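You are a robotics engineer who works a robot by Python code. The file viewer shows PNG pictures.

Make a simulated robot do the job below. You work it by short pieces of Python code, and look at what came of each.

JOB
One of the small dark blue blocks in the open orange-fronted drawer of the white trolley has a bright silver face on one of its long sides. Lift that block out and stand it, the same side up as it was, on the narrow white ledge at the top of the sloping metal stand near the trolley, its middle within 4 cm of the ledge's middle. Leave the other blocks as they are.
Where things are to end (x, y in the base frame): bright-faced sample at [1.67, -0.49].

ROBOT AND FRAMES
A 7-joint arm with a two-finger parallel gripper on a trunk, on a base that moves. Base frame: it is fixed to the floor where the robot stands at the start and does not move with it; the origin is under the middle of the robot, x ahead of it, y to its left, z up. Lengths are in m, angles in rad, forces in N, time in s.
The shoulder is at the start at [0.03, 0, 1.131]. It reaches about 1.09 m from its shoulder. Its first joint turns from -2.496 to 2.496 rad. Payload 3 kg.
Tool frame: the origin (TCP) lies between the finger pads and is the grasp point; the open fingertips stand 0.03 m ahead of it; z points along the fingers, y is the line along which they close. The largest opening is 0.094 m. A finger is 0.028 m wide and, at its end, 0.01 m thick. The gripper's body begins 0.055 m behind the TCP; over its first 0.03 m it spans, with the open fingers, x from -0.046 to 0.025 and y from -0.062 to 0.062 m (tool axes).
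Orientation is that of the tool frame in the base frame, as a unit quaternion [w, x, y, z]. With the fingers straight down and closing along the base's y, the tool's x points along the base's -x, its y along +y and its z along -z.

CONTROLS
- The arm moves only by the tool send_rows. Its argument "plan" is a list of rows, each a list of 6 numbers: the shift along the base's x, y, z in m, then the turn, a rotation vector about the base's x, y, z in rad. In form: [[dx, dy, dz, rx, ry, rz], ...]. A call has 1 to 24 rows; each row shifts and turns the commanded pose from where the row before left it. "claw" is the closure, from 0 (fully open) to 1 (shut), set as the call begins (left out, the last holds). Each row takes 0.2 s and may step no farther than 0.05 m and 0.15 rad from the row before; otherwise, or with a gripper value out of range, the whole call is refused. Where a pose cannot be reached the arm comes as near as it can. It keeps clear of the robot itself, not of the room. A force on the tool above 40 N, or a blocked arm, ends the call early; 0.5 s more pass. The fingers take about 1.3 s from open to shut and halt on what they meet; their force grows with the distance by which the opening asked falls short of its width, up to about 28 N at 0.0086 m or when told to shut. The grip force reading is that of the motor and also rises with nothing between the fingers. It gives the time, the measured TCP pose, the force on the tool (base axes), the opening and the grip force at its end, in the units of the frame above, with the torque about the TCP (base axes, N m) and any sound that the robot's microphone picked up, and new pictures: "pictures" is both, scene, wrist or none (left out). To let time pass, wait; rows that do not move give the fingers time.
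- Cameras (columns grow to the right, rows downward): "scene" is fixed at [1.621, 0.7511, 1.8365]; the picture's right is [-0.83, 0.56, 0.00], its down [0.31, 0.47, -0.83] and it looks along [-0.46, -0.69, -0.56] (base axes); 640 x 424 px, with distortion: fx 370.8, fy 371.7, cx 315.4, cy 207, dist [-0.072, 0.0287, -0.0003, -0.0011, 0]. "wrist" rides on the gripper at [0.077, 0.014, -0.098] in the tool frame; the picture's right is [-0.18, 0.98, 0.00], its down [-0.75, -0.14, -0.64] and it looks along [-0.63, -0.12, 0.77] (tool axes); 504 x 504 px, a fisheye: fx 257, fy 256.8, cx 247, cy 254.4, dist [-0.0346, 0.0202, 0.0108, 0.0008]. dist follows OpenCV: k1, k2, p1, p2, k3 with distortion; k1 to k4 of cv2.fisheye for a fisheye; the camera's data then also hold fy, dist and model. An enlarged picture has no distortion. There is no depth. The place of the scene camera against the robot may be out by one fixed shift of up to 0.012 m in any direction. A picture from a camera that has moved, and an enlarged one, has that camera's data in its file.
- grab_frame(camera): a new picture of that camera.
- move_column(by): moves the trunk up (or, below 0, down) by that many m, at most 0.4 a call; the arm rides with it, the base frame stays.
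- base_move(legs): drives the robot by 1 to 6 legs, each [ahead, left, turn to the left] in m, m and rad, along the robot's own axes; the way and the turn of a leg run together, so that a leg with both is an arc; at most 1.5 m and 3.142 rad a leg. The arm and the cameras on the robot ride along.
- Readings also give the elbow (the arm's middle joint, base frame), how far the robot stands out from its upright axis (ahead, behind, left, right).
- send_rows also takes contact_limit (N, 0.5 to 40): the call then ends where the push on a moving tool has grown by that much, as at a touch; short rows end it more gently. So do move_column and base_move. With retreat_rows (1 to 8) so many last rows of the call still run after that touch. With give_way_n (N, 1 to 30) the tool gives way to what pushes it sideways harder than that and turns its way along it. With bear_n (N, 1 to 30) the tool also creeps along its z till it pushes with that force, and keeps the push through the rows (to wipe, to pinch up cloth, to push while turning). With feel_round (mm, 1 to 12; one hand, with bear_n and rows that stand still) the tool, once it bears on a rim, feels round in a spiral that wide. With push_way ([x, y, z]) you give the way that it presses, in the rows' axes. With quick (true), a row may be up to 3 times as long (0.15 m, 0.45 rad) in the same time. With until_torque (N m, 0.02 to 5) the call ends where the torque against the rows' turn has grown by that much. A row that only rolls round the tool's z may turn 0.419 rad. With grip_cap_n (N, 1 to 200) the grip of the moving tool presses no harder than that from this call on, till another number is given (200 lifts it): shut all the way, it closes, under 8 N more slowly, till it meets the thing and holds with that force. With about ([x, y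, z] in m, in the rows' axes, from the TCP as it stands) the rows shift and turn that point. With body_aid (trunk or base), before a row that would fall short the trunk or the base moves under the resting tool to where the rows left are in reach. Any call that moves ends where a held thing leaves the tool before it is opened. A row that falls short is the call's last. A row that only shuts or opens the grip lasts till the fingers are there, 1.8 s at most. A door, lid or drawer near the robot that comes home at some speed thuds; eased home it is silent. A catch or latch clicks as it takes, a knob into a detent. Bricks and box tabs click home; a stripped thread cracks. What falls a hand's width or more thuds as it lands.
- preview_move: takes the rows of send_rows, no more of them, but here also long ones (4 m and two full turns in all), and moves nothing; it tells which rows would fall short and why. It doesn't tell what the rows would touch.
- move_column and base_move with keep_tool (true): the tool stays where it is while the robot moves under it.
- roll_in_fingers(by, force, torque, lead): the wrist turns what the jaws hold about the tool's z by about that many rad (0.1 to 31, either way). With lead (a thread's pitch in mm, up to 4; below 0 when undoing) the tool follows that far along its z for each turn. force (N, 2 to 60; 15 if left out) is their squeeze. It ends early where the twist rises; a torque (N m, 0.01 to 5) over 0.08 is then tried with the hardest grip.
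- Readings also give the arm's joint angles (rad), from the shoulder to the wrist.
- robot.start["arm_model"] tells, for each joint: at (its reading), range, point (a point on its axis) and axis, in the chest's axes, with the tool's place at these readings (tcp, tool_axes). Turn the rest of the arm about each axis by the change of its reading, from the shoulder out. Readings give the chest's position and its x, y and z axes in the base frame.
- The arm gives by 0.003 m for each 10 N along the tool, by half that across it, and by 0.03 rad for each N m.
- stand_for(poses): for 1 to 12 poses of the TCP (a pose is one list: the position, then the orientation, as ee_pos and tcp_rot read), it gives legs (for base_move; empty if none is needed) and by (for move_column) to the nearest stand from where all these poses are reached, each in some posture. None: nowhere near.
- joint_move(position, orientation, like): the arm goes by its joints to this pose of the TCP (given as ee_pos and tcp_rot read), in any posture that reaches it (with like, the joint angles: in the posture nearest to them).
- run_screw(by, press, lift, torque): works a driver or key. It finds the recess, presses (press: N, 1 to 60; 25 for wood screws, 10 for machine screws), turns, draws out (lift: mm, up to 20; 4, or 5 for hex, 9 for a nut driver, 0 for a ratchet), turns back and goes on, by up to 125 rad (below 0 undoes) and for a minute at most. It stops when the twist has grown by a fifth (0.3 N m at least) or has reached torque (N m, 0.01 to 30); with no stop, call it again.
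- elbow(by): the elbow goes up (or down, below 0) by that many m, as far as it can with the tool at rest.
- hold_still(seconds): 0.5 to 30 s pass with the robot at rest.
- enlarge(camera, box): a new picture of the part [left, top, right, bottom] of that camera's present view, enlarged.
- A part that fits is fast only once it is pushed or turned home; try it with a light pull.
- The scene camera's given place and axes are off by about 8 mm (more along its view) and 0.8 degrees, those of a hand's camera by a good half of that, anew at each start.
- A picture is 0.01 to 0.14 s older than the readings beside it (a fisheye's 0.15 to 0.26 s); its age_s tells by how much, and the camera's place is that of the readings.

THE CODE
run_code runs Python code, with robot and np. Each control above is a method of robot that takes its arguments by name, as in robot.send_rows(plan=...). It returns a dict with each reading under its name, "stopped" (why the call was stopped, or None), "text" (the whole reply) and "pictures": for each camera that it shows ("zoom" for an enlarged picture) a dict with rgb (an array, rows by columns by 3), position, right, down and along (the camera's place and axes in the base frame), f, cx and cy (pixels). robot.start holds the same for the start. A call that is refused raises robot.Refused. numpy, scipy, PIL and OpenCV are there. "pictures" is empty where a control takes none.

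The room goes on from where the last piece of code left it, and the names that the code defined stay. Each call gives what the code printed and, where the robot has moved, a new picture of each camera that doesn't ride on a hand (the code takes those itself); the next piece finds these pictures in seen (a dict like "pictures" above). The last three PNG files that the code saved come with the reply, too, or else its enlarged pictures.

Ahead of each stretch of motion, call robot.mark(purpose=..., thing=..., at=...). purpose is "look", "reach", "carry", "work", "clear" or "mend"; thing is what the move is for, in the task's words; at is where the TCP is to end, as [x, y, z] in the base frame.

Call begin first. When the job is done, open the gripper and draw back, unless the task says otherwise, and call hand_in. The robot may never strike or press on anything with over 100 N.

Request:
begin()

```text
The code runs in /workdir/runs/start0.
time: 0.0
ee_pos: [0.4383, 0.3701, 1.1712]
tcp_rot: [0.0, 0.0, 1.0, 0.0]
wrist_force: [0.4, -0.5, -0.3]
moment: [-0.03, 0.02, -0.06]
grip_width: 0.094
grip_force: 0.0
joint angles: [-0.716, 0.201, -0.026, 0.375, 0.049, 0.339, 0.721]
elbow: [0.2814, 0.2401, 1.5524]
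trunk travel left (down, up): [-0.222, 0.168]
robot x, y, heading: [-0.0016, -0.0029, 0.001]
stands out: [0.506, 0.268, 0.436, 0.235]
chest position: [0.0173, 0.0125, 1.2198]
chest axes: [[0.9999, -0.0002, -0.0149], [0.0, 0.9999, -0.0105], [0.0149, 0.0105, 0.9998]]
at 0 s; pictures: scene
```

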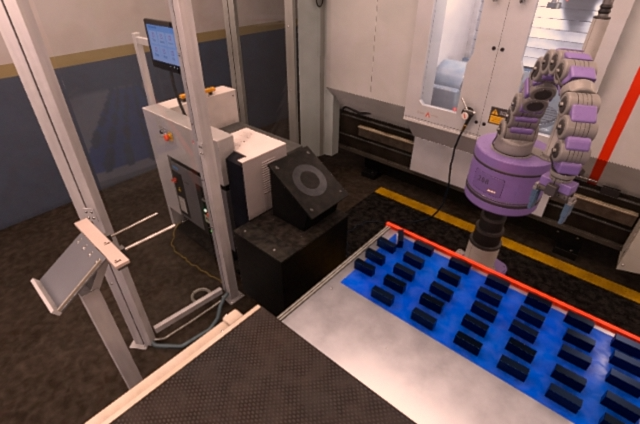

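```python
import json
from PIL import Image
s=robot.start
for k,v in s.items():
    if k not in('pictures',): print(k,':',v)
for k,p in s['pictures'].items():
    print(k,{a:b for a,b in p.items() if a!='rgb'})
w=robot.grab_frame(camera='wrist')
print(w['text'])
p=w['pictures']['wrist']; print({a:b for a,b in p.items() if a!='rgb'})
Image.fromarray(p['rgb']).resize((1008,1008),Image.LANCZOS).save('w0.png')
Image.fromarray(s['pictures']['scene']['rgb']).resize((1600,1060),Image.LANCZOS).save('s0.png')
```

```text
stopped : None
text : time: 0.0
ee_pos: [0.4383, 0.3701, 1.1712]
tcp_rot: [0.0, 0.0, 1.0, 0.0]
wrist_force: [0.4, -0.5, -0.3]
moment: [-0.03, 0.02, -0.06]
grip_width: 0.094
grip_force: 0.0
joint angles: [-0.716, 0.201, -0.026, 0.375, 0.049, 0.339, 0.721]
elbow: [0.2814, 0.2401, 1.5524]
trunk travel left (down, up): [-0.222, 0.168]
robot x, y, heading: [-0.0016, -0.0029, 0.001]
stands out: [0.506, 0.268, 0.436, 0.235]
chest position: [0.0173, 0.0125, 1.2198]
chest axes: [[0.9999, -0.0002, -0.0149], [0.0, 0.9999, -0.0105], [0.0149, 0.0105, 0.9998]]
time : 0.0
ee_pos : [0.4383, 0.3701, 1.1712]
tcp_rot : [0.0, 0.0, 1.0, 0.0]
wrist_force : [0.4, -0.5, -0.3]
moment : [-0.03, 0.02, -0.06]
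grip_width : 0.094
grip_force : 0.0
joint angles : [-0.716, 0.201, -0.026, 0.375, 0.049, 0.339, 0.721]
elbow : [0.2814, 0.2401, 1.5524]
trunk travel left (down, up) : [-0.222, 0.168]
robot x, y, heading : [-0.0016, -0.0029, 0.001]
stands out : [0.506, 0.268, 0.436, 0.235]
chest position : [0.0173, 0.0125, 1.2198]
chest axes : [[0.9999, -0.0002, -0.0149], [0.0, 0.9999, -0.0105], [0.0149, 0.0105, 0.9998]]
arm_model : {'at': [-0.71558, 0.20159, -0.02653, 0.37559, 0.04817, 0.33929, 0.72152], 'range': [[-2.46091, 2.46091], [-0.41888, 0.64577], [-0.62832, 0.62832], [-0.29671, 0.64577], [-2.86234, 2.86234], [-0.68068, 0.68068], [-3.00197, 3.00197]], 'point': [[0.0132, -0.0118, -0.0891], [0.0405, 0.0124, 0.1261], [0.0961, 0.0635, 0.2396], [0.2602, 0.2212, 0.3412], [0.3048, 0.2602, 0.3075], [0.3972, 0.3406, 0.1623], [0.3989, 0.3418, 0.1024]], 'axis': [[0.0149, 0.0105, -0.9998], [-1.9683, 2.264, -0.0056], [1.2585, 1.0914, -1.1068], [-2.7093, 2.9369, -0.1846], [0.6539, 0.5722, -0.495], [-1.9809, 2.253, -0.0128], [0.029, 0.0199, -0.9994]], 'slides': [False, False, False, False, False, False, False], 'tcp': [0.4028, 0.3445, -0.0325], 'tool_axes': [[-0.9996, 0.0005, -0.029], [-0.0001, 0.9998, 0.0199], [0.029, 0.0199, -0.9994]]}
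scene {'position': array([1.621 , 0.7511, 1.8365]), 'right': array([-0.8306,  0.5568,  0.    ]), 'down': array([ 0.3129,  0.4667, -0.8272]), 'along': array([-0.4606, -0.6871, -0.5619]), 'f': 370.8, 'cx': 315.4, 'cy': 207.0, 'fy': 371.7, 'dist': array([-0.072 ,  0.0287, -0.0003, -0.0011,  0.    ]), 'model': 'radial', 'age_s': 0.027}
wrist {'position': array([0.361 , 0.384 , 1.2704]), 'right': array([ 0.1845,  0.9828, -0.0021]), 'down': array([ 0.7536, -0.1401,  0.6421]), 'along': array([ 0.6308, -0.1201, -0.7665]), 'f': 257.0, 'cx': 247.0, 'cy': 254.4, 'fy': 256.8, 'dist': array([-0.0346,  0.0202,  0.0108,  0.0008]), 'model': 'fisheye', 'age_s': 0.184}
taken
{'position': array([0.361 , 0.384 , 1.2704]), 'right': array([ 0.1845,  0.9828, -0.0021]), 'down': array([ 0.7536, -0.1401,  0.6421]), 'along': array([ 0.6308, -0.1201, -0.7665]), 'f': 257.0, 'cx': 247.0, 'cy': 254.4, 'fy': 256.8, 'dist': array([-0.0346,  0.0202,  0.0108,  0.0008]), 'model': 'fisheye', 'age_s': 0.184}
at 0 s; pictures: w0.png, s0.png
```

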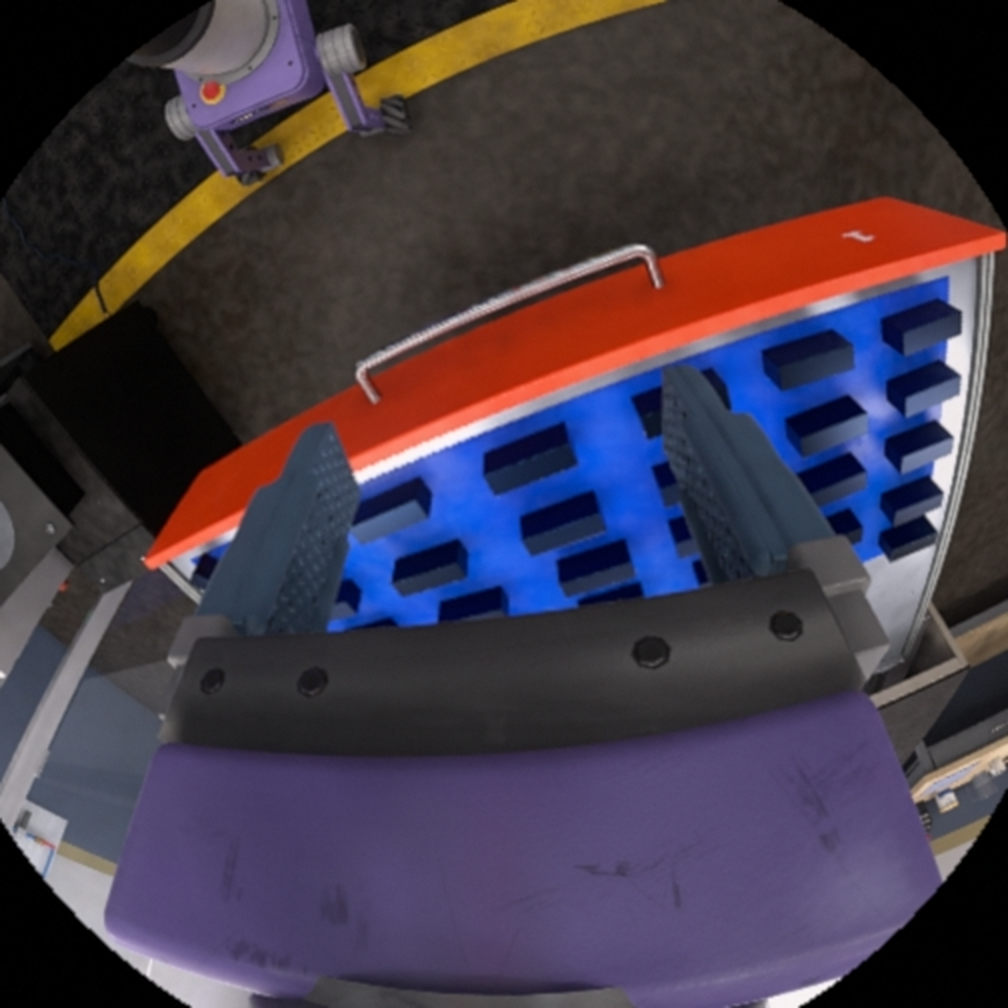

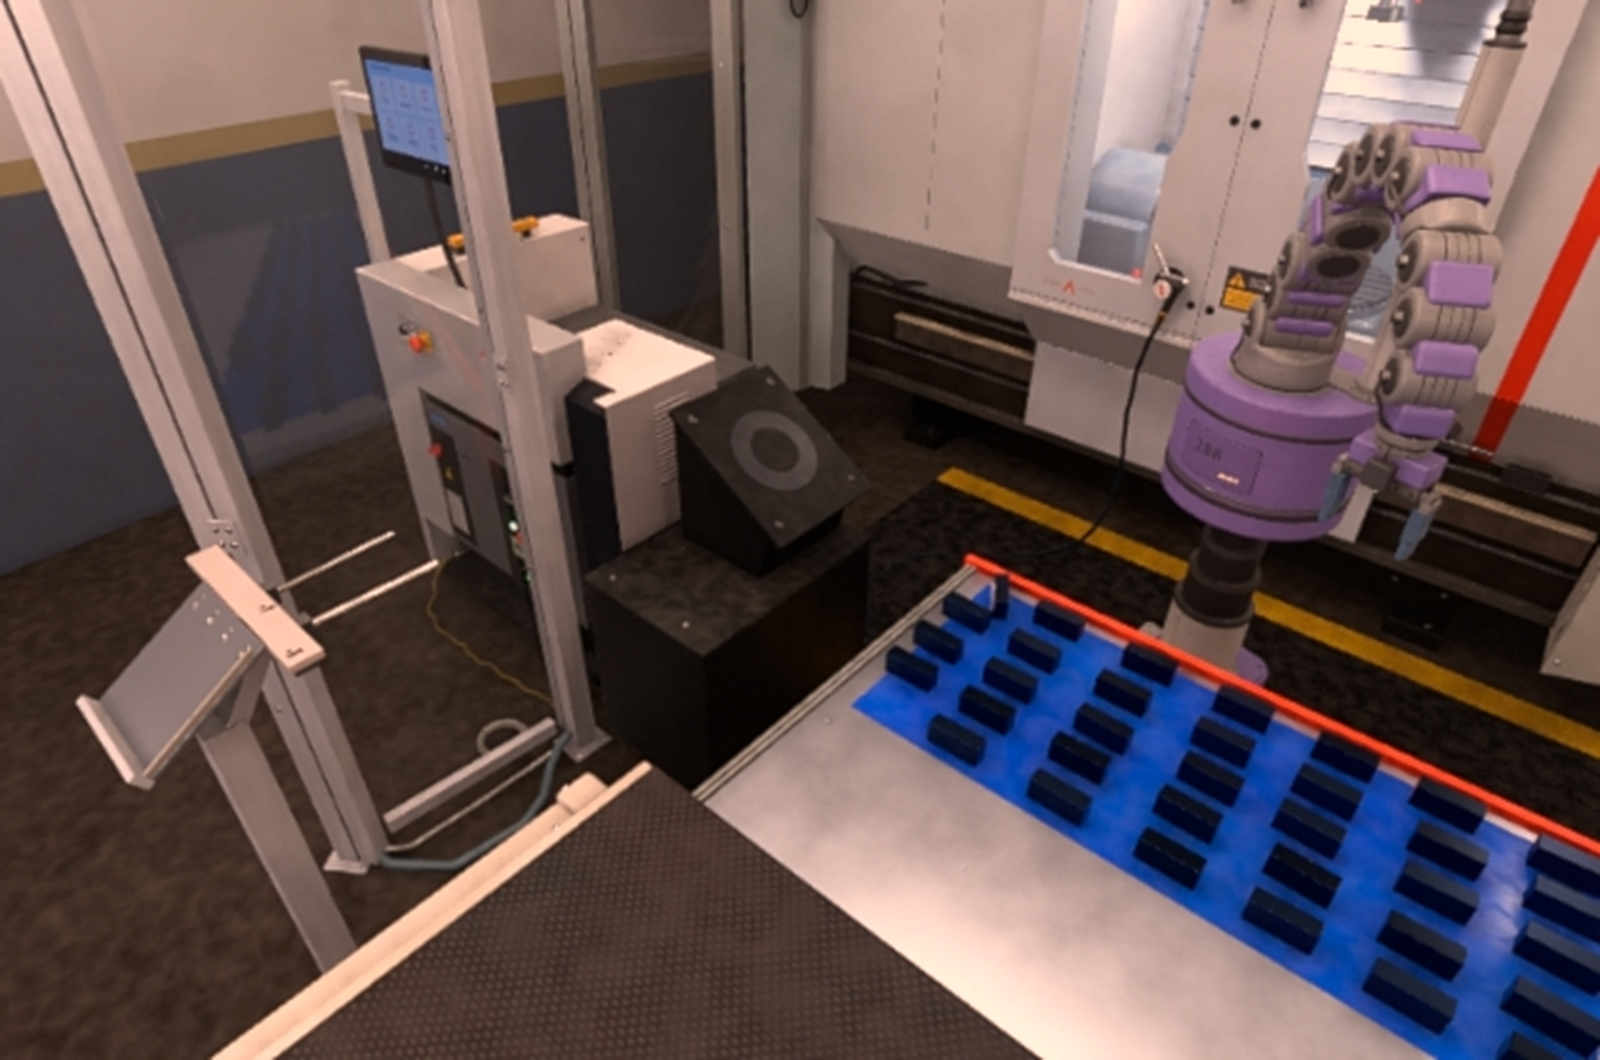

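```python
import cv2
def zoom(cam,box,name=None,gain=1.0,gamma=1.0):
    r=robot.enlarge(camera=cam,box=box)
    p=r['pictures']['zoom']
    if name:
        im=p['rgb'].astype(float)/255
        im=np.clip((im*gain)**gamma,0,1)
        Image.fromarray((im*255).astype(np.uint8)).save(name)
    return p
z1=zoom('scene',[330,205,500,335],'z1.png',gamma=0.7)
z2=zoom('scene',[440,260,640,424],'z2.png',gamma=0.7)
z3=zoom('wrist',[160,120,500,340],'z3.png',gamma=0.8)
print({a:b for a,b in z1.items() if a!='rgb'},z1['rgb'].shape)
print({a:b for a,b in z3.items() if a!='rgb'},z3['rgb'].shape)
```

```text
{'position': array([1.621 , 0.7511, 1.8365]), 'right': array([-0.8306,  0.5568,  0.    ]), 'down': array([ 0.3129,  0.4667, -0.8272]), 'along': array([-0.4606, -0.6871, -0.5619]), 'f': 1177.5, 'cx': -4.1, 'cy': 6.2, 'age_s': 0.027} (422, 640, 3)
{'position': array([0.361 , 0.384 , 1.2704]), 'right': array([ 0.1845,  0.9828, -0.0021]), 'down': array([ 0.7536, -0.1401,  0.6421]), 'along': array([ 0.6308, -0.1201, -0.7665]), 'f': 234.3, 'cx': 92.5, 'cy': 297.4, 'age_s': 0.184} (504, 504, 3)
at 0 s; pictures: z1.png, z2.png, z3.png
```

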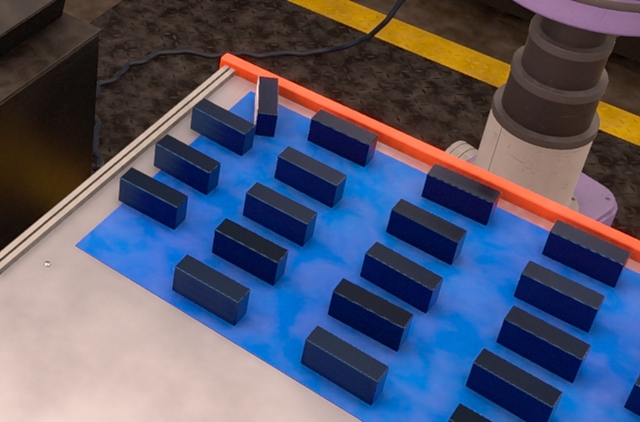

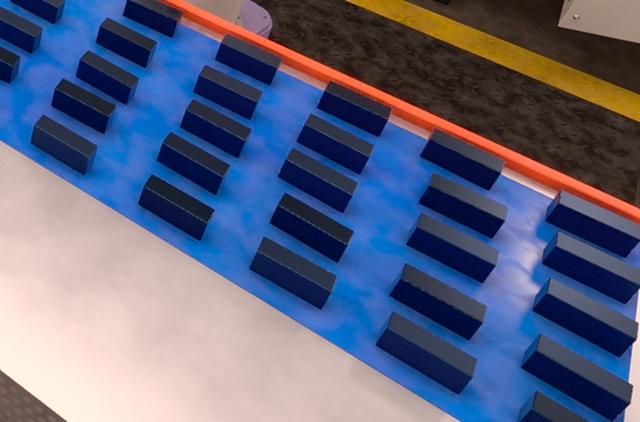

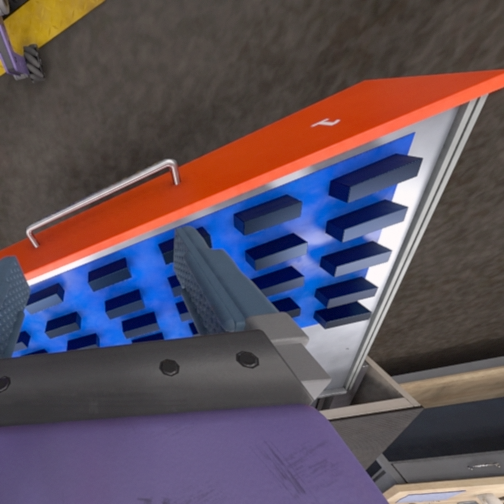

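```python
z4=zoom('scene',[370,215,430,260],'z4.png',gamma=0.7)
z5=zoom('scene',[20,195,170,325],'z5.png',gamma=0.9)
z6=zoom('wrist',[60,240,140,320],'z6.png',gamma=0.8)
for z in (z4,z5,z6): print({a:b for a,b in z.items() if a!='rgb'},z['rgb'].shape)
```

```text
{'position': array([1.621 , 0.7511, 1.8365]), 'right': array([-0.8306,  0.5568,  0.    ]), 'down': array([ 0.3129,  0.4667, -0.8272]), 'along': array([-0.4606, -0.6871, -0.5619]), 'f': 3451.6, 'cx': -473.2, 'cy': -74.4, 'age_s': 0.027} (422, 640, 3)
{'position': array([1.621 , 0.7511, 1.8365]), 'right': array([-0.8306,  0.5568,  0.    ]), 'down': array([ 0.3129,  0.4667, -0.8272]), 'along': array([-0.4606, -0.6871, -0.5619]), 'f': 1162.4, 'cx': 1030.5, 'cy': 38.5, 'age_s': 0.027} (422, 640, 3)
{'position': array([0.361 , 0.384 , 1.2704]), 'right': array([ 0.1845,  0.9828, -0.0021]), 'down': array([ 0.7536, -0.1401,  0.6421]), 'along': array([ 0.6308, -0.1201, -0.7665]), 'f': 1034.7, 'cx': 964.9, 'cy': 118.4, 'age_s': 0.184} (504, 504, 3)
at 0 s; pictures: z4.png, z5.png, z6.png
```

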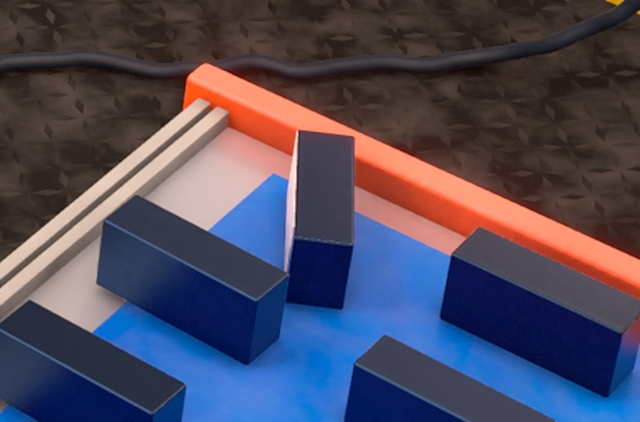

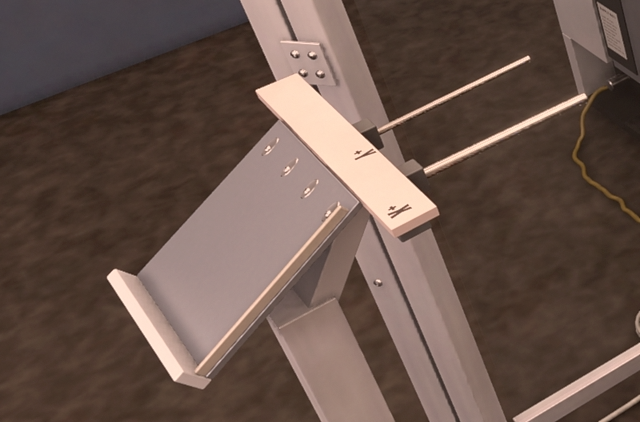

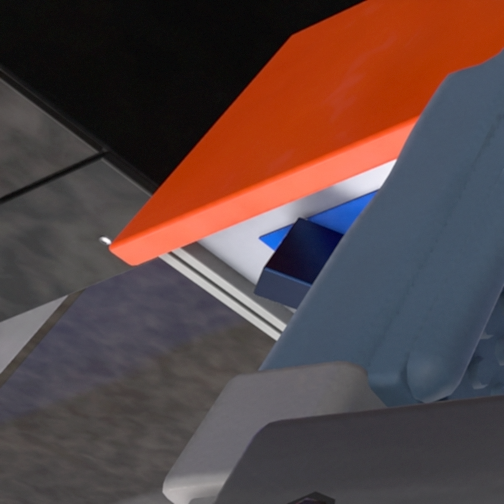

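```python
def ray(p,u,v):
    f=p['f']; fy=p.get('fy',f)
    K=np.array([[f,0,p['cx']],[0,fy,p['cy']],[0,0,1.]])
    pt=np.array([[[u,v]]],float)
    if p.get('model')=='fisheye':
        x,y=cv2.fisheye.undistortPoints(pt,K,np.array(p['dist'],float))[0,0]
    elif 'dist' in p:
        x,y=cv2.undistortPoints(pt,K,np.array(p['dist'],float))[0,0]
    else:
        x,y=(u-p['cx'])/f,(v-p['cy'])/fy
    d=x*np.array(p['right'])+y*np.array(p['down'])+np.array(p['along'])
    return np.array(p['position'],float),d/np.linalg.norm(d)
def tri(*obs):
    A=np.zeros((3,3));b=np.zeros(3);rs=[]
    for p,u,v in obs:
        o,d=ray(p,u,v);M=np.eye(3)-np.outer(d,d);A+=M;b+=M@o;rs.append((o,M))
    X=np.linalg.solve(A,b)
    return X.round(4),[round(float(np.linalg.norm(M@(X-o))),4) for o,M in rs]
def onz(p,u,v,z):
    o,d=ray(p,u,v);return (o+d*(z-o[2])/d[2])
def proj(p,X):
    X=np.atleast_2d(X)-np.array(p['position'])
    c=np.stack([X@p['right'],X@p['down'],X@p['along']],1)
    f=p['f']; fy=p.get('fy',f)
    K=np.array([[f,0,p['cx']],[0,fy,p['cy']],[0,0,1.]])
    if p.get('model')=='fisheye':
        return cv2.fisheye.projectPoints(c[None],np.zeros(3),np.zeros(3),K,np.array(p['dist'],float))[0][0]
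    return cv2.projectPoints(c,np.zeros(3),np.zeros(3),K,np.array(p.get('dist',np.zeros(5)),float))[0][:,0]
np.set_printoptions(precision=4,suppress=True)
print('mat corner',tri((z4,274,174),(z6,260,238)))
print('orange corner',tri((z4,205,64),(z6,110,250)),tri((z4,190,72),(z6,133,266)))
print('block',tri((z4,355,136),(z6,265,266)),tri((z4,299,130),(z6,255,292)))
o,d=ray(z5,348,155)
for z in np.arange(0.8,1.3,0.05): print(z,onz(z5,348,155,z))
```

```text
mat corner (array([ 0.6842, -0.0565,  0.8938]), [0.0008, 0.0008])
orange corner (array([ 0.6665, -0.1216,  0.9071]), [0.0002, 0.0002]) (array([ 0.6788, -0.1182,  0.9085]), [0.0013, 0.0013])
block (array([ 0.6724, -0.0255,  0.9292]), [0.0011, 0.0011]) (array([ 0.6891, -0.0423,  0.929 ]), [0.0009, 0.0009])
0.8 [ 1.7149 -0.8037  0.8   ]
0.8500000000000001 [ 1.7104 -0.7287  0.85  ]
0.9000000000000001 [ 1.7059 -0.6537  0.9   ]
0.9500000000000002 [ 1.7014 -0.5787  0.95  ]
1.0000000000000002 [ 1.6968 -0.5037  1.    ]
1.0500000000000003 [ 1.6923 -0.4287  1.05  ]
1.1000000000000003 [ 1.6878 -0.3537  1.1   ]
1.1500000000000004 [ 1.6832 -0.2787  1.15  ]
1.2000000000000004 [ 1.6787 -0.2037  1.2   ]
1.2500000000000004 [ 1.6742 -0.1287  1.25  ]
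at 0 s; pictures: none, as the robot has not moved
```

```python
S=s['pictures']['scene']
for n,uv in dict(a=(299,130),b=(355,136),c=(354,245),d=(294,238)).items(): print('blk',n,onz(z4,*uv,0.929))
for n,uv in dict(c=(343,308),d=(287,302)).items(): print('blk bottom',n,onz(z4,*uv,0.889))
for n,uv in dict(a=(137,196),b=(103,221),c=(254,303),d=(288,274)).items(): print('nb1',n,onz(z4,*uv,0.929))
for n,uv in dict(a=(481,228),b=(452,255),c=(626,334)).items(): print('nb2',n,onz(z4,*uv,0.929))
for n,uv in dict(a=(385,335),b=(353,365)).items(): print('nb3',n,onz(z4,*uv,0.929))
for z in (0.95,1.0,1.05):
  print([onz(z5,*uv,z) for uv in [(256,91),(297,73),(439,210),(394,236)]])
k=2.5
for n,uv in dict(post1=(585,750),post1b=(608,738),post2=(350,868),post2b=(385,862),bbox_bot=(707,790),bar=(388,830),bar2=(555,735),yellow=(945,478),cncleg=(815,385)).items(): print(n,onz(S,uv[0]/k,uv[1]/k,0))
for z in (0.5,0.6,0.7):
  print('blackbox top',z,[onz(S,u/k,v/k,z) for u,v in [(585,577),(705,655),(868,535)]])
for z in (0.95,1.0,1.05):
  print('trolley top',z,[onz(S,u/k,v/k,z) for u,v in [(647,762),(215,1057),(1040,1057),(590,775)]])
print('drawer',[onz(S,u/k,v/k,0.907) for u,v in [(968,557),(695,795),(1598,855)]])
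za=zoom('scene',[60,200,360,424],'za.png',gamma=0.6)
zb=zoom('scene',[200,120,520,340],'zb.png',gamma=0.6)
zc=zoom('wrist',[0,0,250,330],'zc.png',gamma=0.6)
```

```text
blk a [ 0.6882 -0.0435  0.929 ]
blk b [ 0.6713 -0.0271  0.929 ]
blk c [0.7245 0.0255 0.929 ]
blk d [0.7418 0.0085 0.929 ]
blk bottom c [0.7187 0.0208 0.889 ]
blk bottom d [0.7355 0.0049 0.889 ]
nb1 a [ 0.7769 -0.0484  0.929 ]
nb1 b [ 0.7999 -0.0438  0.929 ]
nb1 c [0.7844 0.0294 0.929 ]
nb1 d [0.7602 0.0239 0.929 ]
nb2 a [0.6728 0.0469 0.929 ]
nb2 b [0.6957 0.0525 0.929 ]
nb2 c [0.6746 0.1259 0.929 ]
nb3 a [0.7548 0.0728 0.929 ]
nb3 b [0.7783 0.0786 0.929 ]
[array([ 1.7792, -0.783 ,  0.95  ]), array([ 1.7311, -0.7977,  0.95  ]), array([ 1.6317, -0.4175,  0.95  ]), array([ 1.6808, -0.4007,  0.95  ])]
[array([ 1.7703, -0.6965,  1.    ]), array([ 1.7249, -0.7104,  1.    ]), array([ 1.6311, -0.3516,  1.    ]), array([ 1.6774, -0.3358,  1.    ])]
[array([ 1.7614, -0.6099,  1.05  ]), array([ 1.7187, -0.623 ,  1.05  ]), array([ 1.6305, -0.2857,  1.05  ]), array([ 1.674 , -0.2708,  1.05  ])]
post1 [ 1.1487 -0.8997  0.    ]
post1b [ 1.0813 -0.9046  0.    ]
post2 [ 1.7497 -0.8665  0.    ]
post2b [ 1.6769 -0.839   0.    ]
bbox_bot [ 0.9494 -0.6125  0.    ]
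bar [ 1.6474 -0.9259  0.    ]
bar2 [ 1.194  -0.9913  0.    ]
yellow [-0.5219 -1.3855  0.    ]
cncleg [-0.5685 -2.3021  0.    ]
blackbox top 0.5 [array([ 1.0612, -0.9432,  0.5   ]), array([ 0.9586, -0.5533,  0.5   ]), array([ 0.4037, -0.7081,  0.5   ])]
blackbox top 0.6 [array([ 1.1031, -0.8164,  0.6   ]), array([ 1.0082, -0.4557,  0.6   ]), array([ 0.4948, -0.5989,  0.6   ])]
blackbox top 0.7 [array([ 1.145 , -0.6897,  0.7   ]), array([ 1.0578, -0.3581,  0.7   ]), array([ 0.5858, -0.4897,  0.7   ])]
trolley top 0.95 [array([1.3369, 0.0144, 0.95  ]), array([1.8394, 0.1137, 0.95  ]), array([1.1961, 0.5385, 0.95  ]), array([ 1.4042, -0.0055,  0.95  ])]
trolley top 1.0 [array([1.353, 0.056, 1.   ]), array([1.8271, 0.1497, 1.    ]), array([1.2201, 0.5505, 1.    ]), array([1.4164, 0.0372, 1.    ])]
trolley top 1.05 [array([1.369 , 0.0975, 1.05  ]), array([1.8148, 0.1856, 1.05  ]), array([1.2441, 0.5625, 1.05  ]), array([1.4287, 0.0799, 1.05  ])]
drawer [array([ 0.6737, -0.119 ,  0.907 ]), array([1.2974, 0.0594, 0.907 ]), array([0.4527, 0.7516, 0.907 ])]
at 0 s; pictures: za.png, zb.png, zc.png
```

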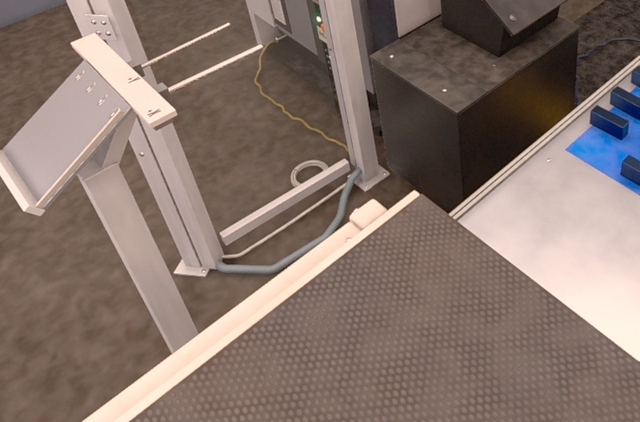

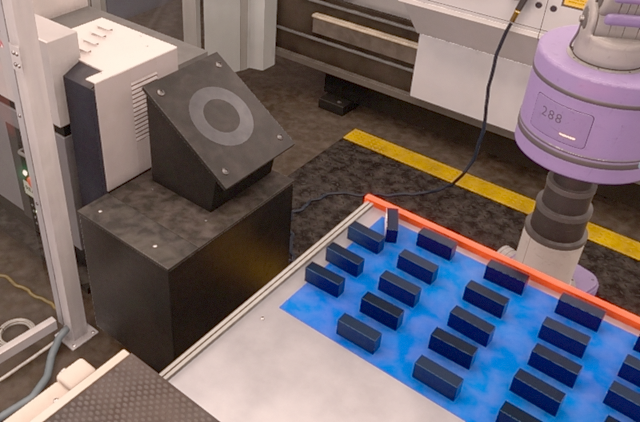

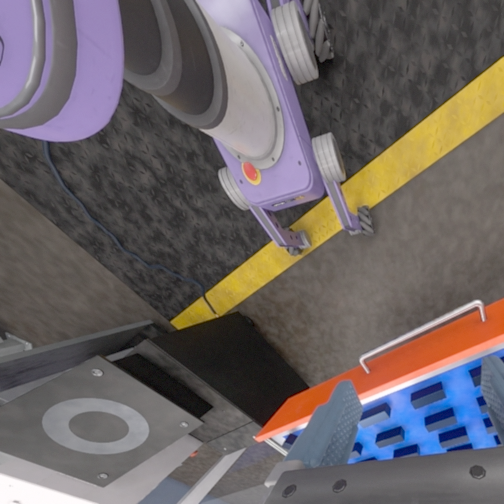

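```python
def save(p,name,scale=2,gamma=1.0,gain=1.0,pts=None):
    im=np.clip((p['rgb'].astype(float)/255*gain)**gamma,0,1)
    im=Image.fromarray((im*255).astype(np.uint8))
    im=im.resize((im.width*scale,im.height*scale),Image.LANCZOS)
    if pts is not None:
        from PIL import ImageDraw
        d=ImageDraw.Draw(im)
        for u,v in pts:
            u=(u+.5)*scale;v=(v+.5)*scale
            d.ellipse([u-3,v-3,u+3,v+3],outline=(0,255,0))
    im.save(name)
zd=zoom('wrist',[0,130,150,280]); save(zd,'zd.png',2,0.5)
ze=zoom('scene',[200,140,400,325]); save(ze,'ze.png',2,0.5)
zf=zoom('wrist',[60,0,220,110]); save(zf,'zf.png',2,0.7)
```

```text
at 0 s; pictures: zd.png, ze.png, zf.png
```

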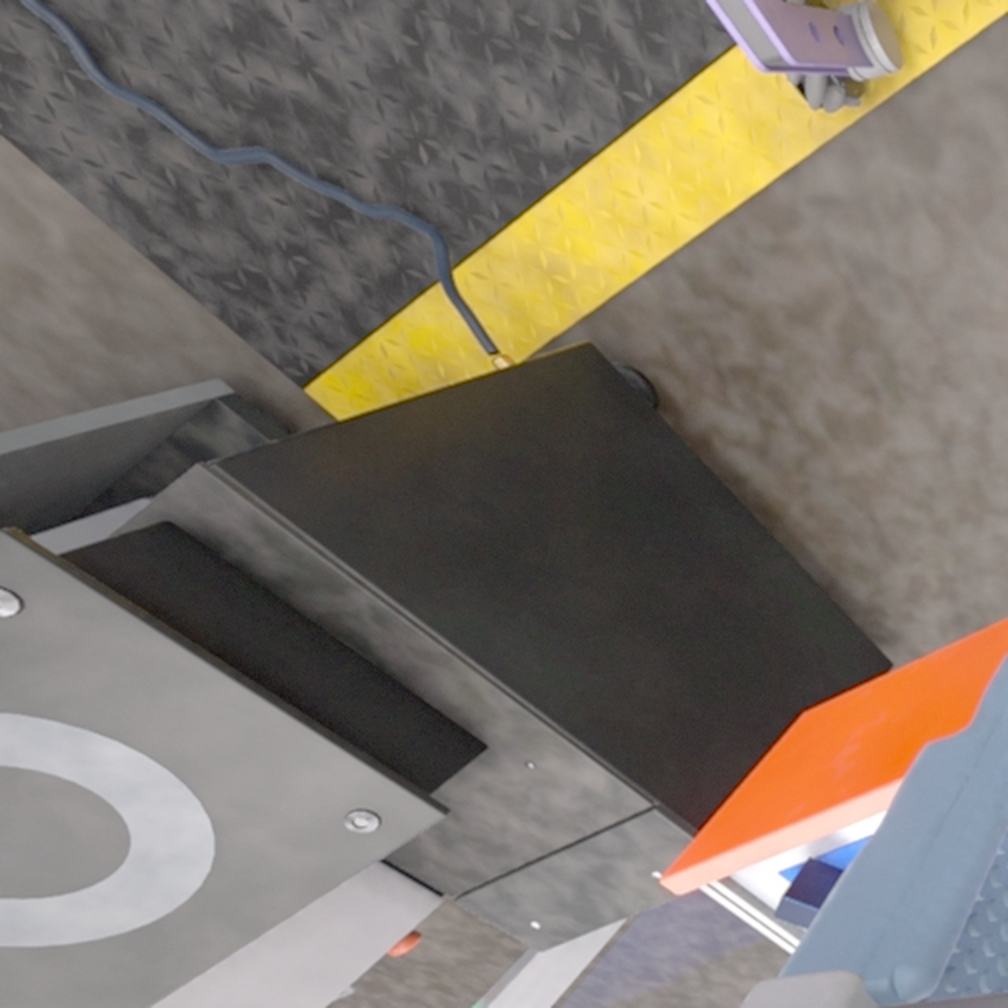

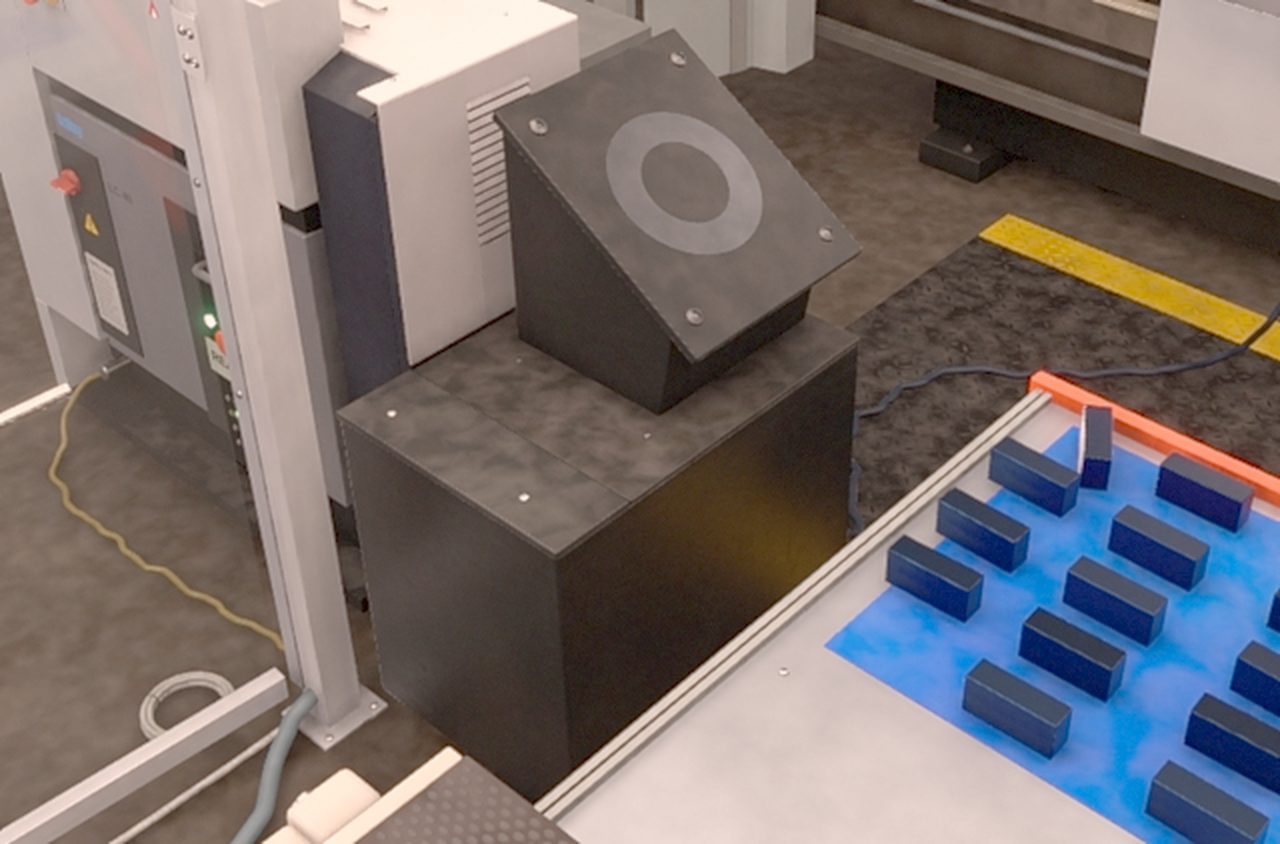

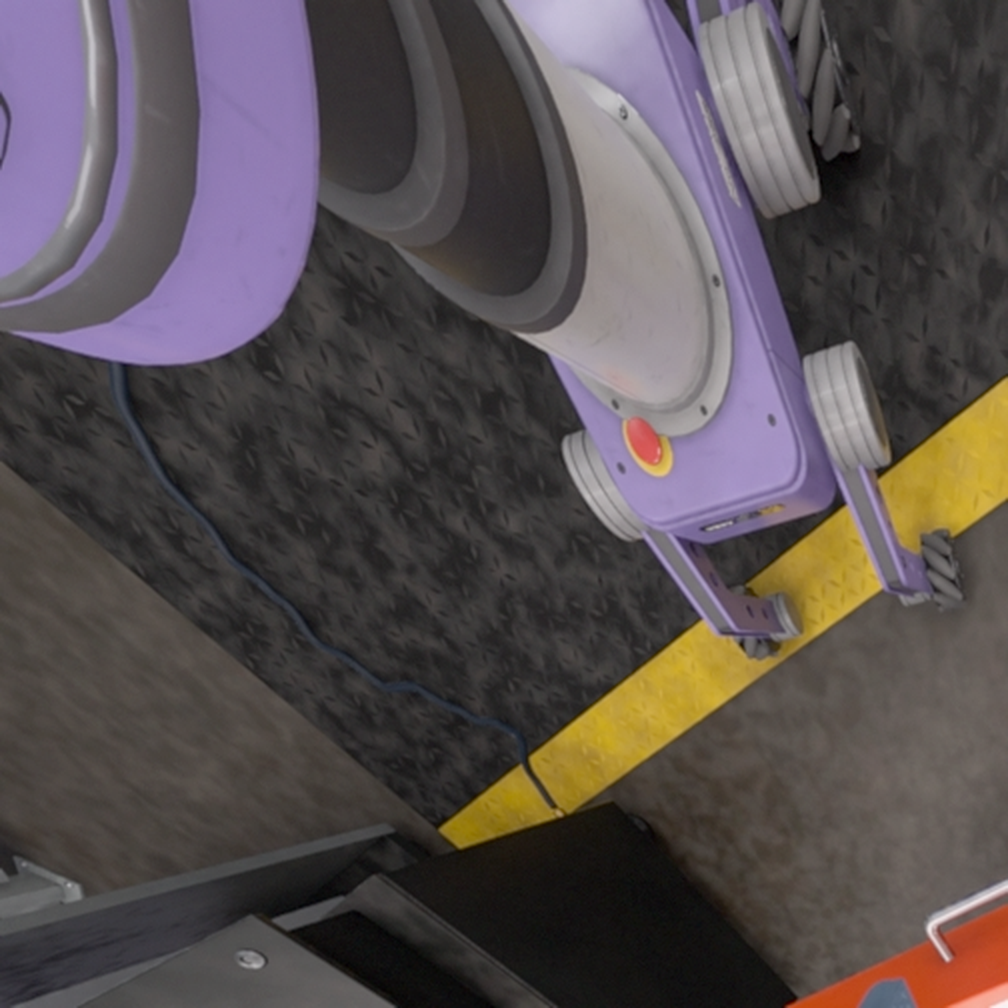

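```python
th=np.radians(14.5); U=np.array([np.cos(th),np.sin(th),0]);V=np.array([-np.sin(th),np.cos(th),0])
def uv(X): X=np.array(X);return np.array([X@U,X@V,X[2]])
h=lambda p,u,v:(p,u/2-.25,v/2-.25)
for n,a,b in [('box near top',(858,340),(205,463)),('plate near low',(861,248),(10,528)),('plate far low',(693,361),(447,812)),('screw far low',(695,316),(362,821)),('screw near low',(826,234),(5,602)),('dot1',(524,497),(656,875)),('dot2',(392,413),(535,925)),('seam',(630,500),(655,805)),('wedge base',(660,412),(486,747))]:
    X,e=tri(h(ze,*a),h(zd,*b));print(n,X,uv(X),e)
for n,a in [('wheelFL',(945,590)),('wheelFR',(762,650)),('wheelRL',(840,110)),('boxbot',(612,803))]:
    X=onz(*h(zf,*a),0.03);print(n,X,uv(X))
W=w['pictures']['wrist']
for n,a in [('orange top R',(145,561)),('orange top L',(1004,240))]:
    X=onz(*h(W,*a),0.907);print(n,X,uv(X))
for z in (0.8,0.82,0.85):
  print('handle',z,uv(onz(*h(W,375,400),z)),uv(onz(*h(W,360,368),z)),uv(onz(*h(W,657,285),z)),uv(onz(*h(W,645,248),z)))
for z in (0.7,0.75,0.8):
  print('orange bottom',z,uv(onz(*h(zd,803,712),z)))
from scipy.spatial.transform import Rotation as Rot
def quat(R): q=Rot.from_matrix(R).as_quat();return [q[3],q[0],q[1],q[2]]
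def Rq(q): return Rot.from_quat([q[1],q[2],q[3],q[0]]).as_matrix()
R0=Rq([0,0,1,0])
def Rtool(yaw,tilt=0):
    # tilt>0: fingers lean toward the yaw direction
    return (Rot.from_euler('z',yaw,degrees=True)*Rot.from_euler('y',-tilt,degrees=True)).as_matrix()@R0
for yaw,tilt in [(-75.5,0),(-75.5,20),(-75.5,35),(-75.5,50),(104.5,0),(-30,45)]:
    r=robot.stand_for(poses=[[1.68,-0.49,1.05]+quat(Rtool(yaw,tilt))]);print(yaw,tilt,r['text'])
print(robot.stand_for(poses=[[0.706,-0.01,0.93]+quat(Rtool(45,0))])['text'])
```

```text
box near top [ 0.4226 -0.6785  0.5182] [ 0.2393 -0.7627  0.5182] [0.0012, 0.0012]
plate near low [ 0.4233 -0.6825  0.6616] [ 0.2389 -0.7667  0.6616] [0.0031, 0.0031]
plate far low [ 0.7407 -0.6009  0.6615] [ 0.5667 -0.7672  0.6615] [0.0007, 0.0007]
screw far low [ 0.7143 -0.6363  0.6959] [ 0.5322 -0.7949  0.6959] [0.0006, 0.0006]
screw near low [ 0.4677 -0.7021  0.6916] [ 0.277  -0.7968  0.6916] [0.0003, 0.0003]
dot1 [ 0.9626 -0.6286  0.5373] [ 0.7746 -0.8496  0.5373] [0.0017, 0.0017]
dot2 [ 1.022  -0.8668  0.5354] [ 0.7724 -1.0951  0.5354] [0.0023, 0.0023]
seam [ 0.8596 -0.5561  0.5309] [ 0.693  -0.7536  0.5309] [0.0016, 0.0016]
wedge base [ 0.7421 -0.6756  0.5357] [ 0.5493 -0.8399  0.5357] [0.0006, 0.0006]
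wheelFL [0.2374 0.1797 0.03  ] [0.2748 0.1146 0.03  ]
wheelFR [ 0.2518 -0.1924  0.03  ] [ 0.1956 -0.2493  0.03  ]
wheelRL [-0.1991  0.1981  0.03  ] [-0.1432  0.2417  0.03  ]
boxbot [ 0.4298 -0.6763  0.03  ] [ 0.2468 -0.7623  0.03  ]
orange top R [ 0.6631 -0.1177  0.907 ] [ 0.6125 -0.2799  0.907 ]
orange top L [0.4269 0.8497 0.907 ] [0.6261 0.7158 0.907 ]
handle 0.8 [0.6139 0.0632 0.8   ] [0.5747 0.0689 0.8   ] [0.6158 0.3707 0.8   ] [0.5767 0.3716 0.8   ]
handle 0.82 [0.6067 0.0725 0.82  ] [0.5693 0.078  0.82  ] [0.6085 0.3669 0.82  ] [0.5711 0.3677 0.82  ]
handle 0.85 [0.596  0.0864 0.85  ] [0.561  0.0915 0.85  ] [0.5977 0.3612 0.85  ] [0.5628 0.362  0.85  ]
orange bottom 0.7 [ 0.6178 -0.3028  0.7   ]
orange bottom 0.75 [ 0.6027 -0.2516  0.75  ]
orange bottom 0.8 [ 0.5876 -0.2003  0.8   ]
-75.5 0 legs: [[1.05, -0.225, 0.0]]
by: 0.0
-75.5 20 legs: [[0.975, -0.225, 0.0]]
by: 0.0
-75.5 35 legs: [[0.975, -0.225, 0.0]]
by: 0.0
-75.5 50 legs: [[0.975, -0.225, 0.0]]
by: 0.0
104.5 0 legs: [[1.05, -0.225, 0.0]]
by: 0.0
-30 45 legs: [[0.9, -0.15, 0.0]]
by: 0.1
legs: []
by: 0.0
at 0 s; pictures: scene
```

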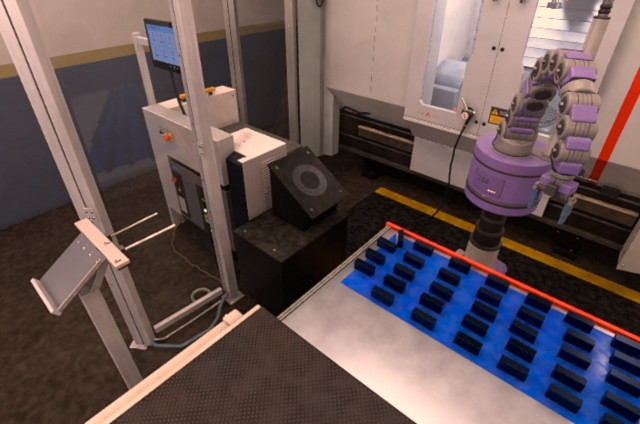

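```python
zg=zoom('scene',[420,110,620,290]); 
pts=[]
for z in np.arange(0.4,1.21,0.1):
    pts+=list(proj(zg,[[0,0,z]]))
save(zg,'zg.png',2,0.7,pts=pts)
print(np.array(pts)*2)
zh=zoom('scene',[480,30,640,230]); save(zh,'zh.png',2,0.8,pts=proj(zh,[s['ee_pos'],s['elbow'],[0.03,0,1.131],W['position']]))
zi=zoom('scene',[80,280,320,424]); save(zi,'zi.png',2,0.7)
```

```text
[[464.0174 721.7484]
 [484.9514 660.4781]
 [507.0873 595.6903]
 [530.5315 527.0732]
 [555.4037 454.2768]
 [581.8383 376.9073]
 [609.9873 294.52  ]
 [640.0232 206.6102]
 [672.1422 112.6034]]
at 0 s; pictures: zg.png, zh.png, zi.png
```

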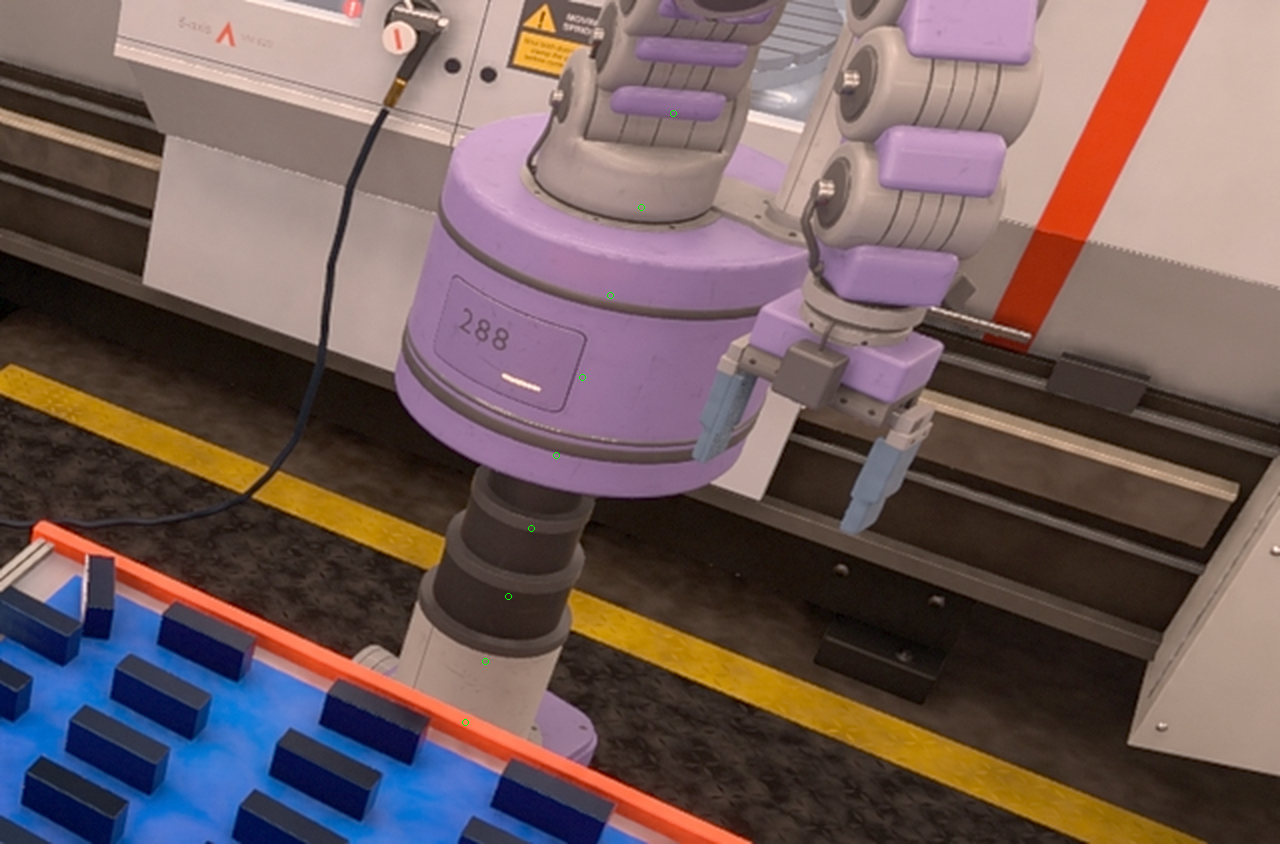

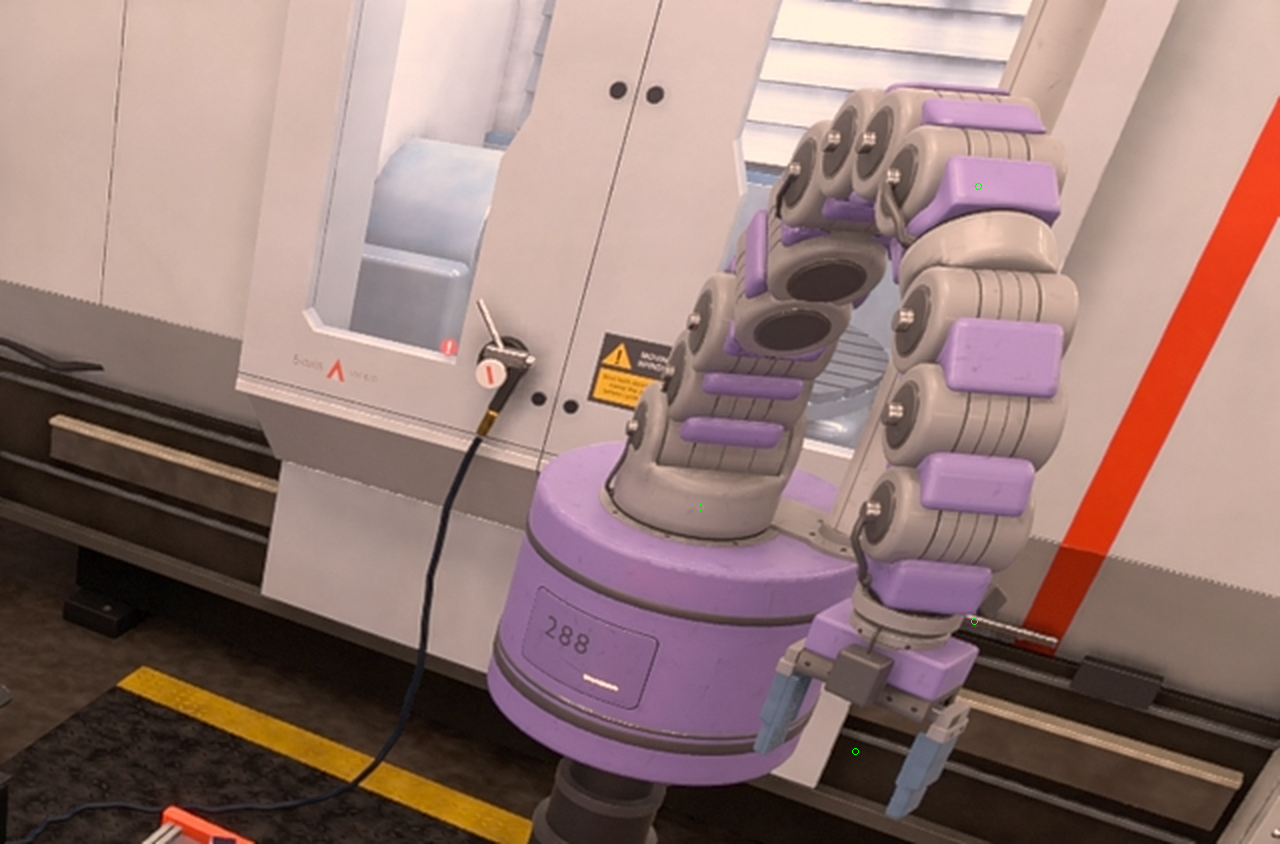

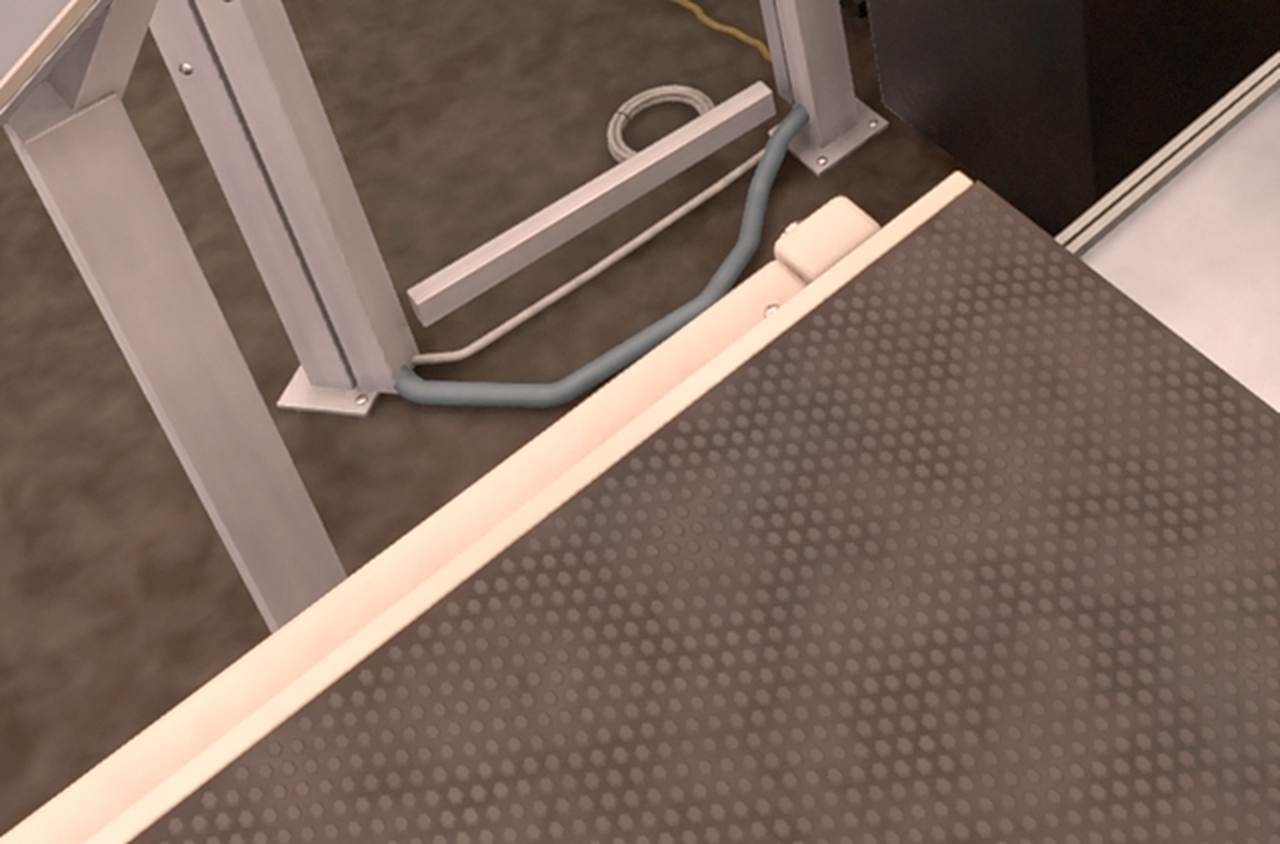

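```python
from PIL import ImageDraw
def overlay(p,name,curves,scale=2,gamma=0.8):
    im=np.clip((p['rgb'].astype(float)/255)**gamma,0,1)
    im=Image.fromarray((im*255).astype(np.uint8))
    im=im.resize((im.width*scale,im.height*scale),Image.LANCZOS)
    d=ImageDraw.Draw(im);cols=[(0,255,0),(255,255,0),(0,255,255),(255,0,0),(255,0,255),(255,255,255)]
    for i,c in enumerate(curves):
        q=(proj(p,np.array(c,float))+.5)*scale
        if len(q)==1: d.ellipse([q[0,0]-3,q[0,1]-3,q[0,0]+3,q[0,1]+3],outline=cols[i%6])
        else: d.line([tuple(x) for x in q],fill=cols[i%6],width=1)
    im.save(name)
def circ(c,r): a=np.linspace(0,2*np.pi,80);return np.array(c)+r*np.stack([np.cos(a),np.sin(a),0*a],1)
cs=[circ([0,0,0.85],0.2),circ([0,0,1.08],0.2),circ([0,0,0.56],0.09),circ([0,0,0.73],0.07)]
overlay(zg,'o1.png',cs)
overlay(zc,'o2.png',cs)
```

```text
at 0 s; pictures: o1.png, o2.png
```

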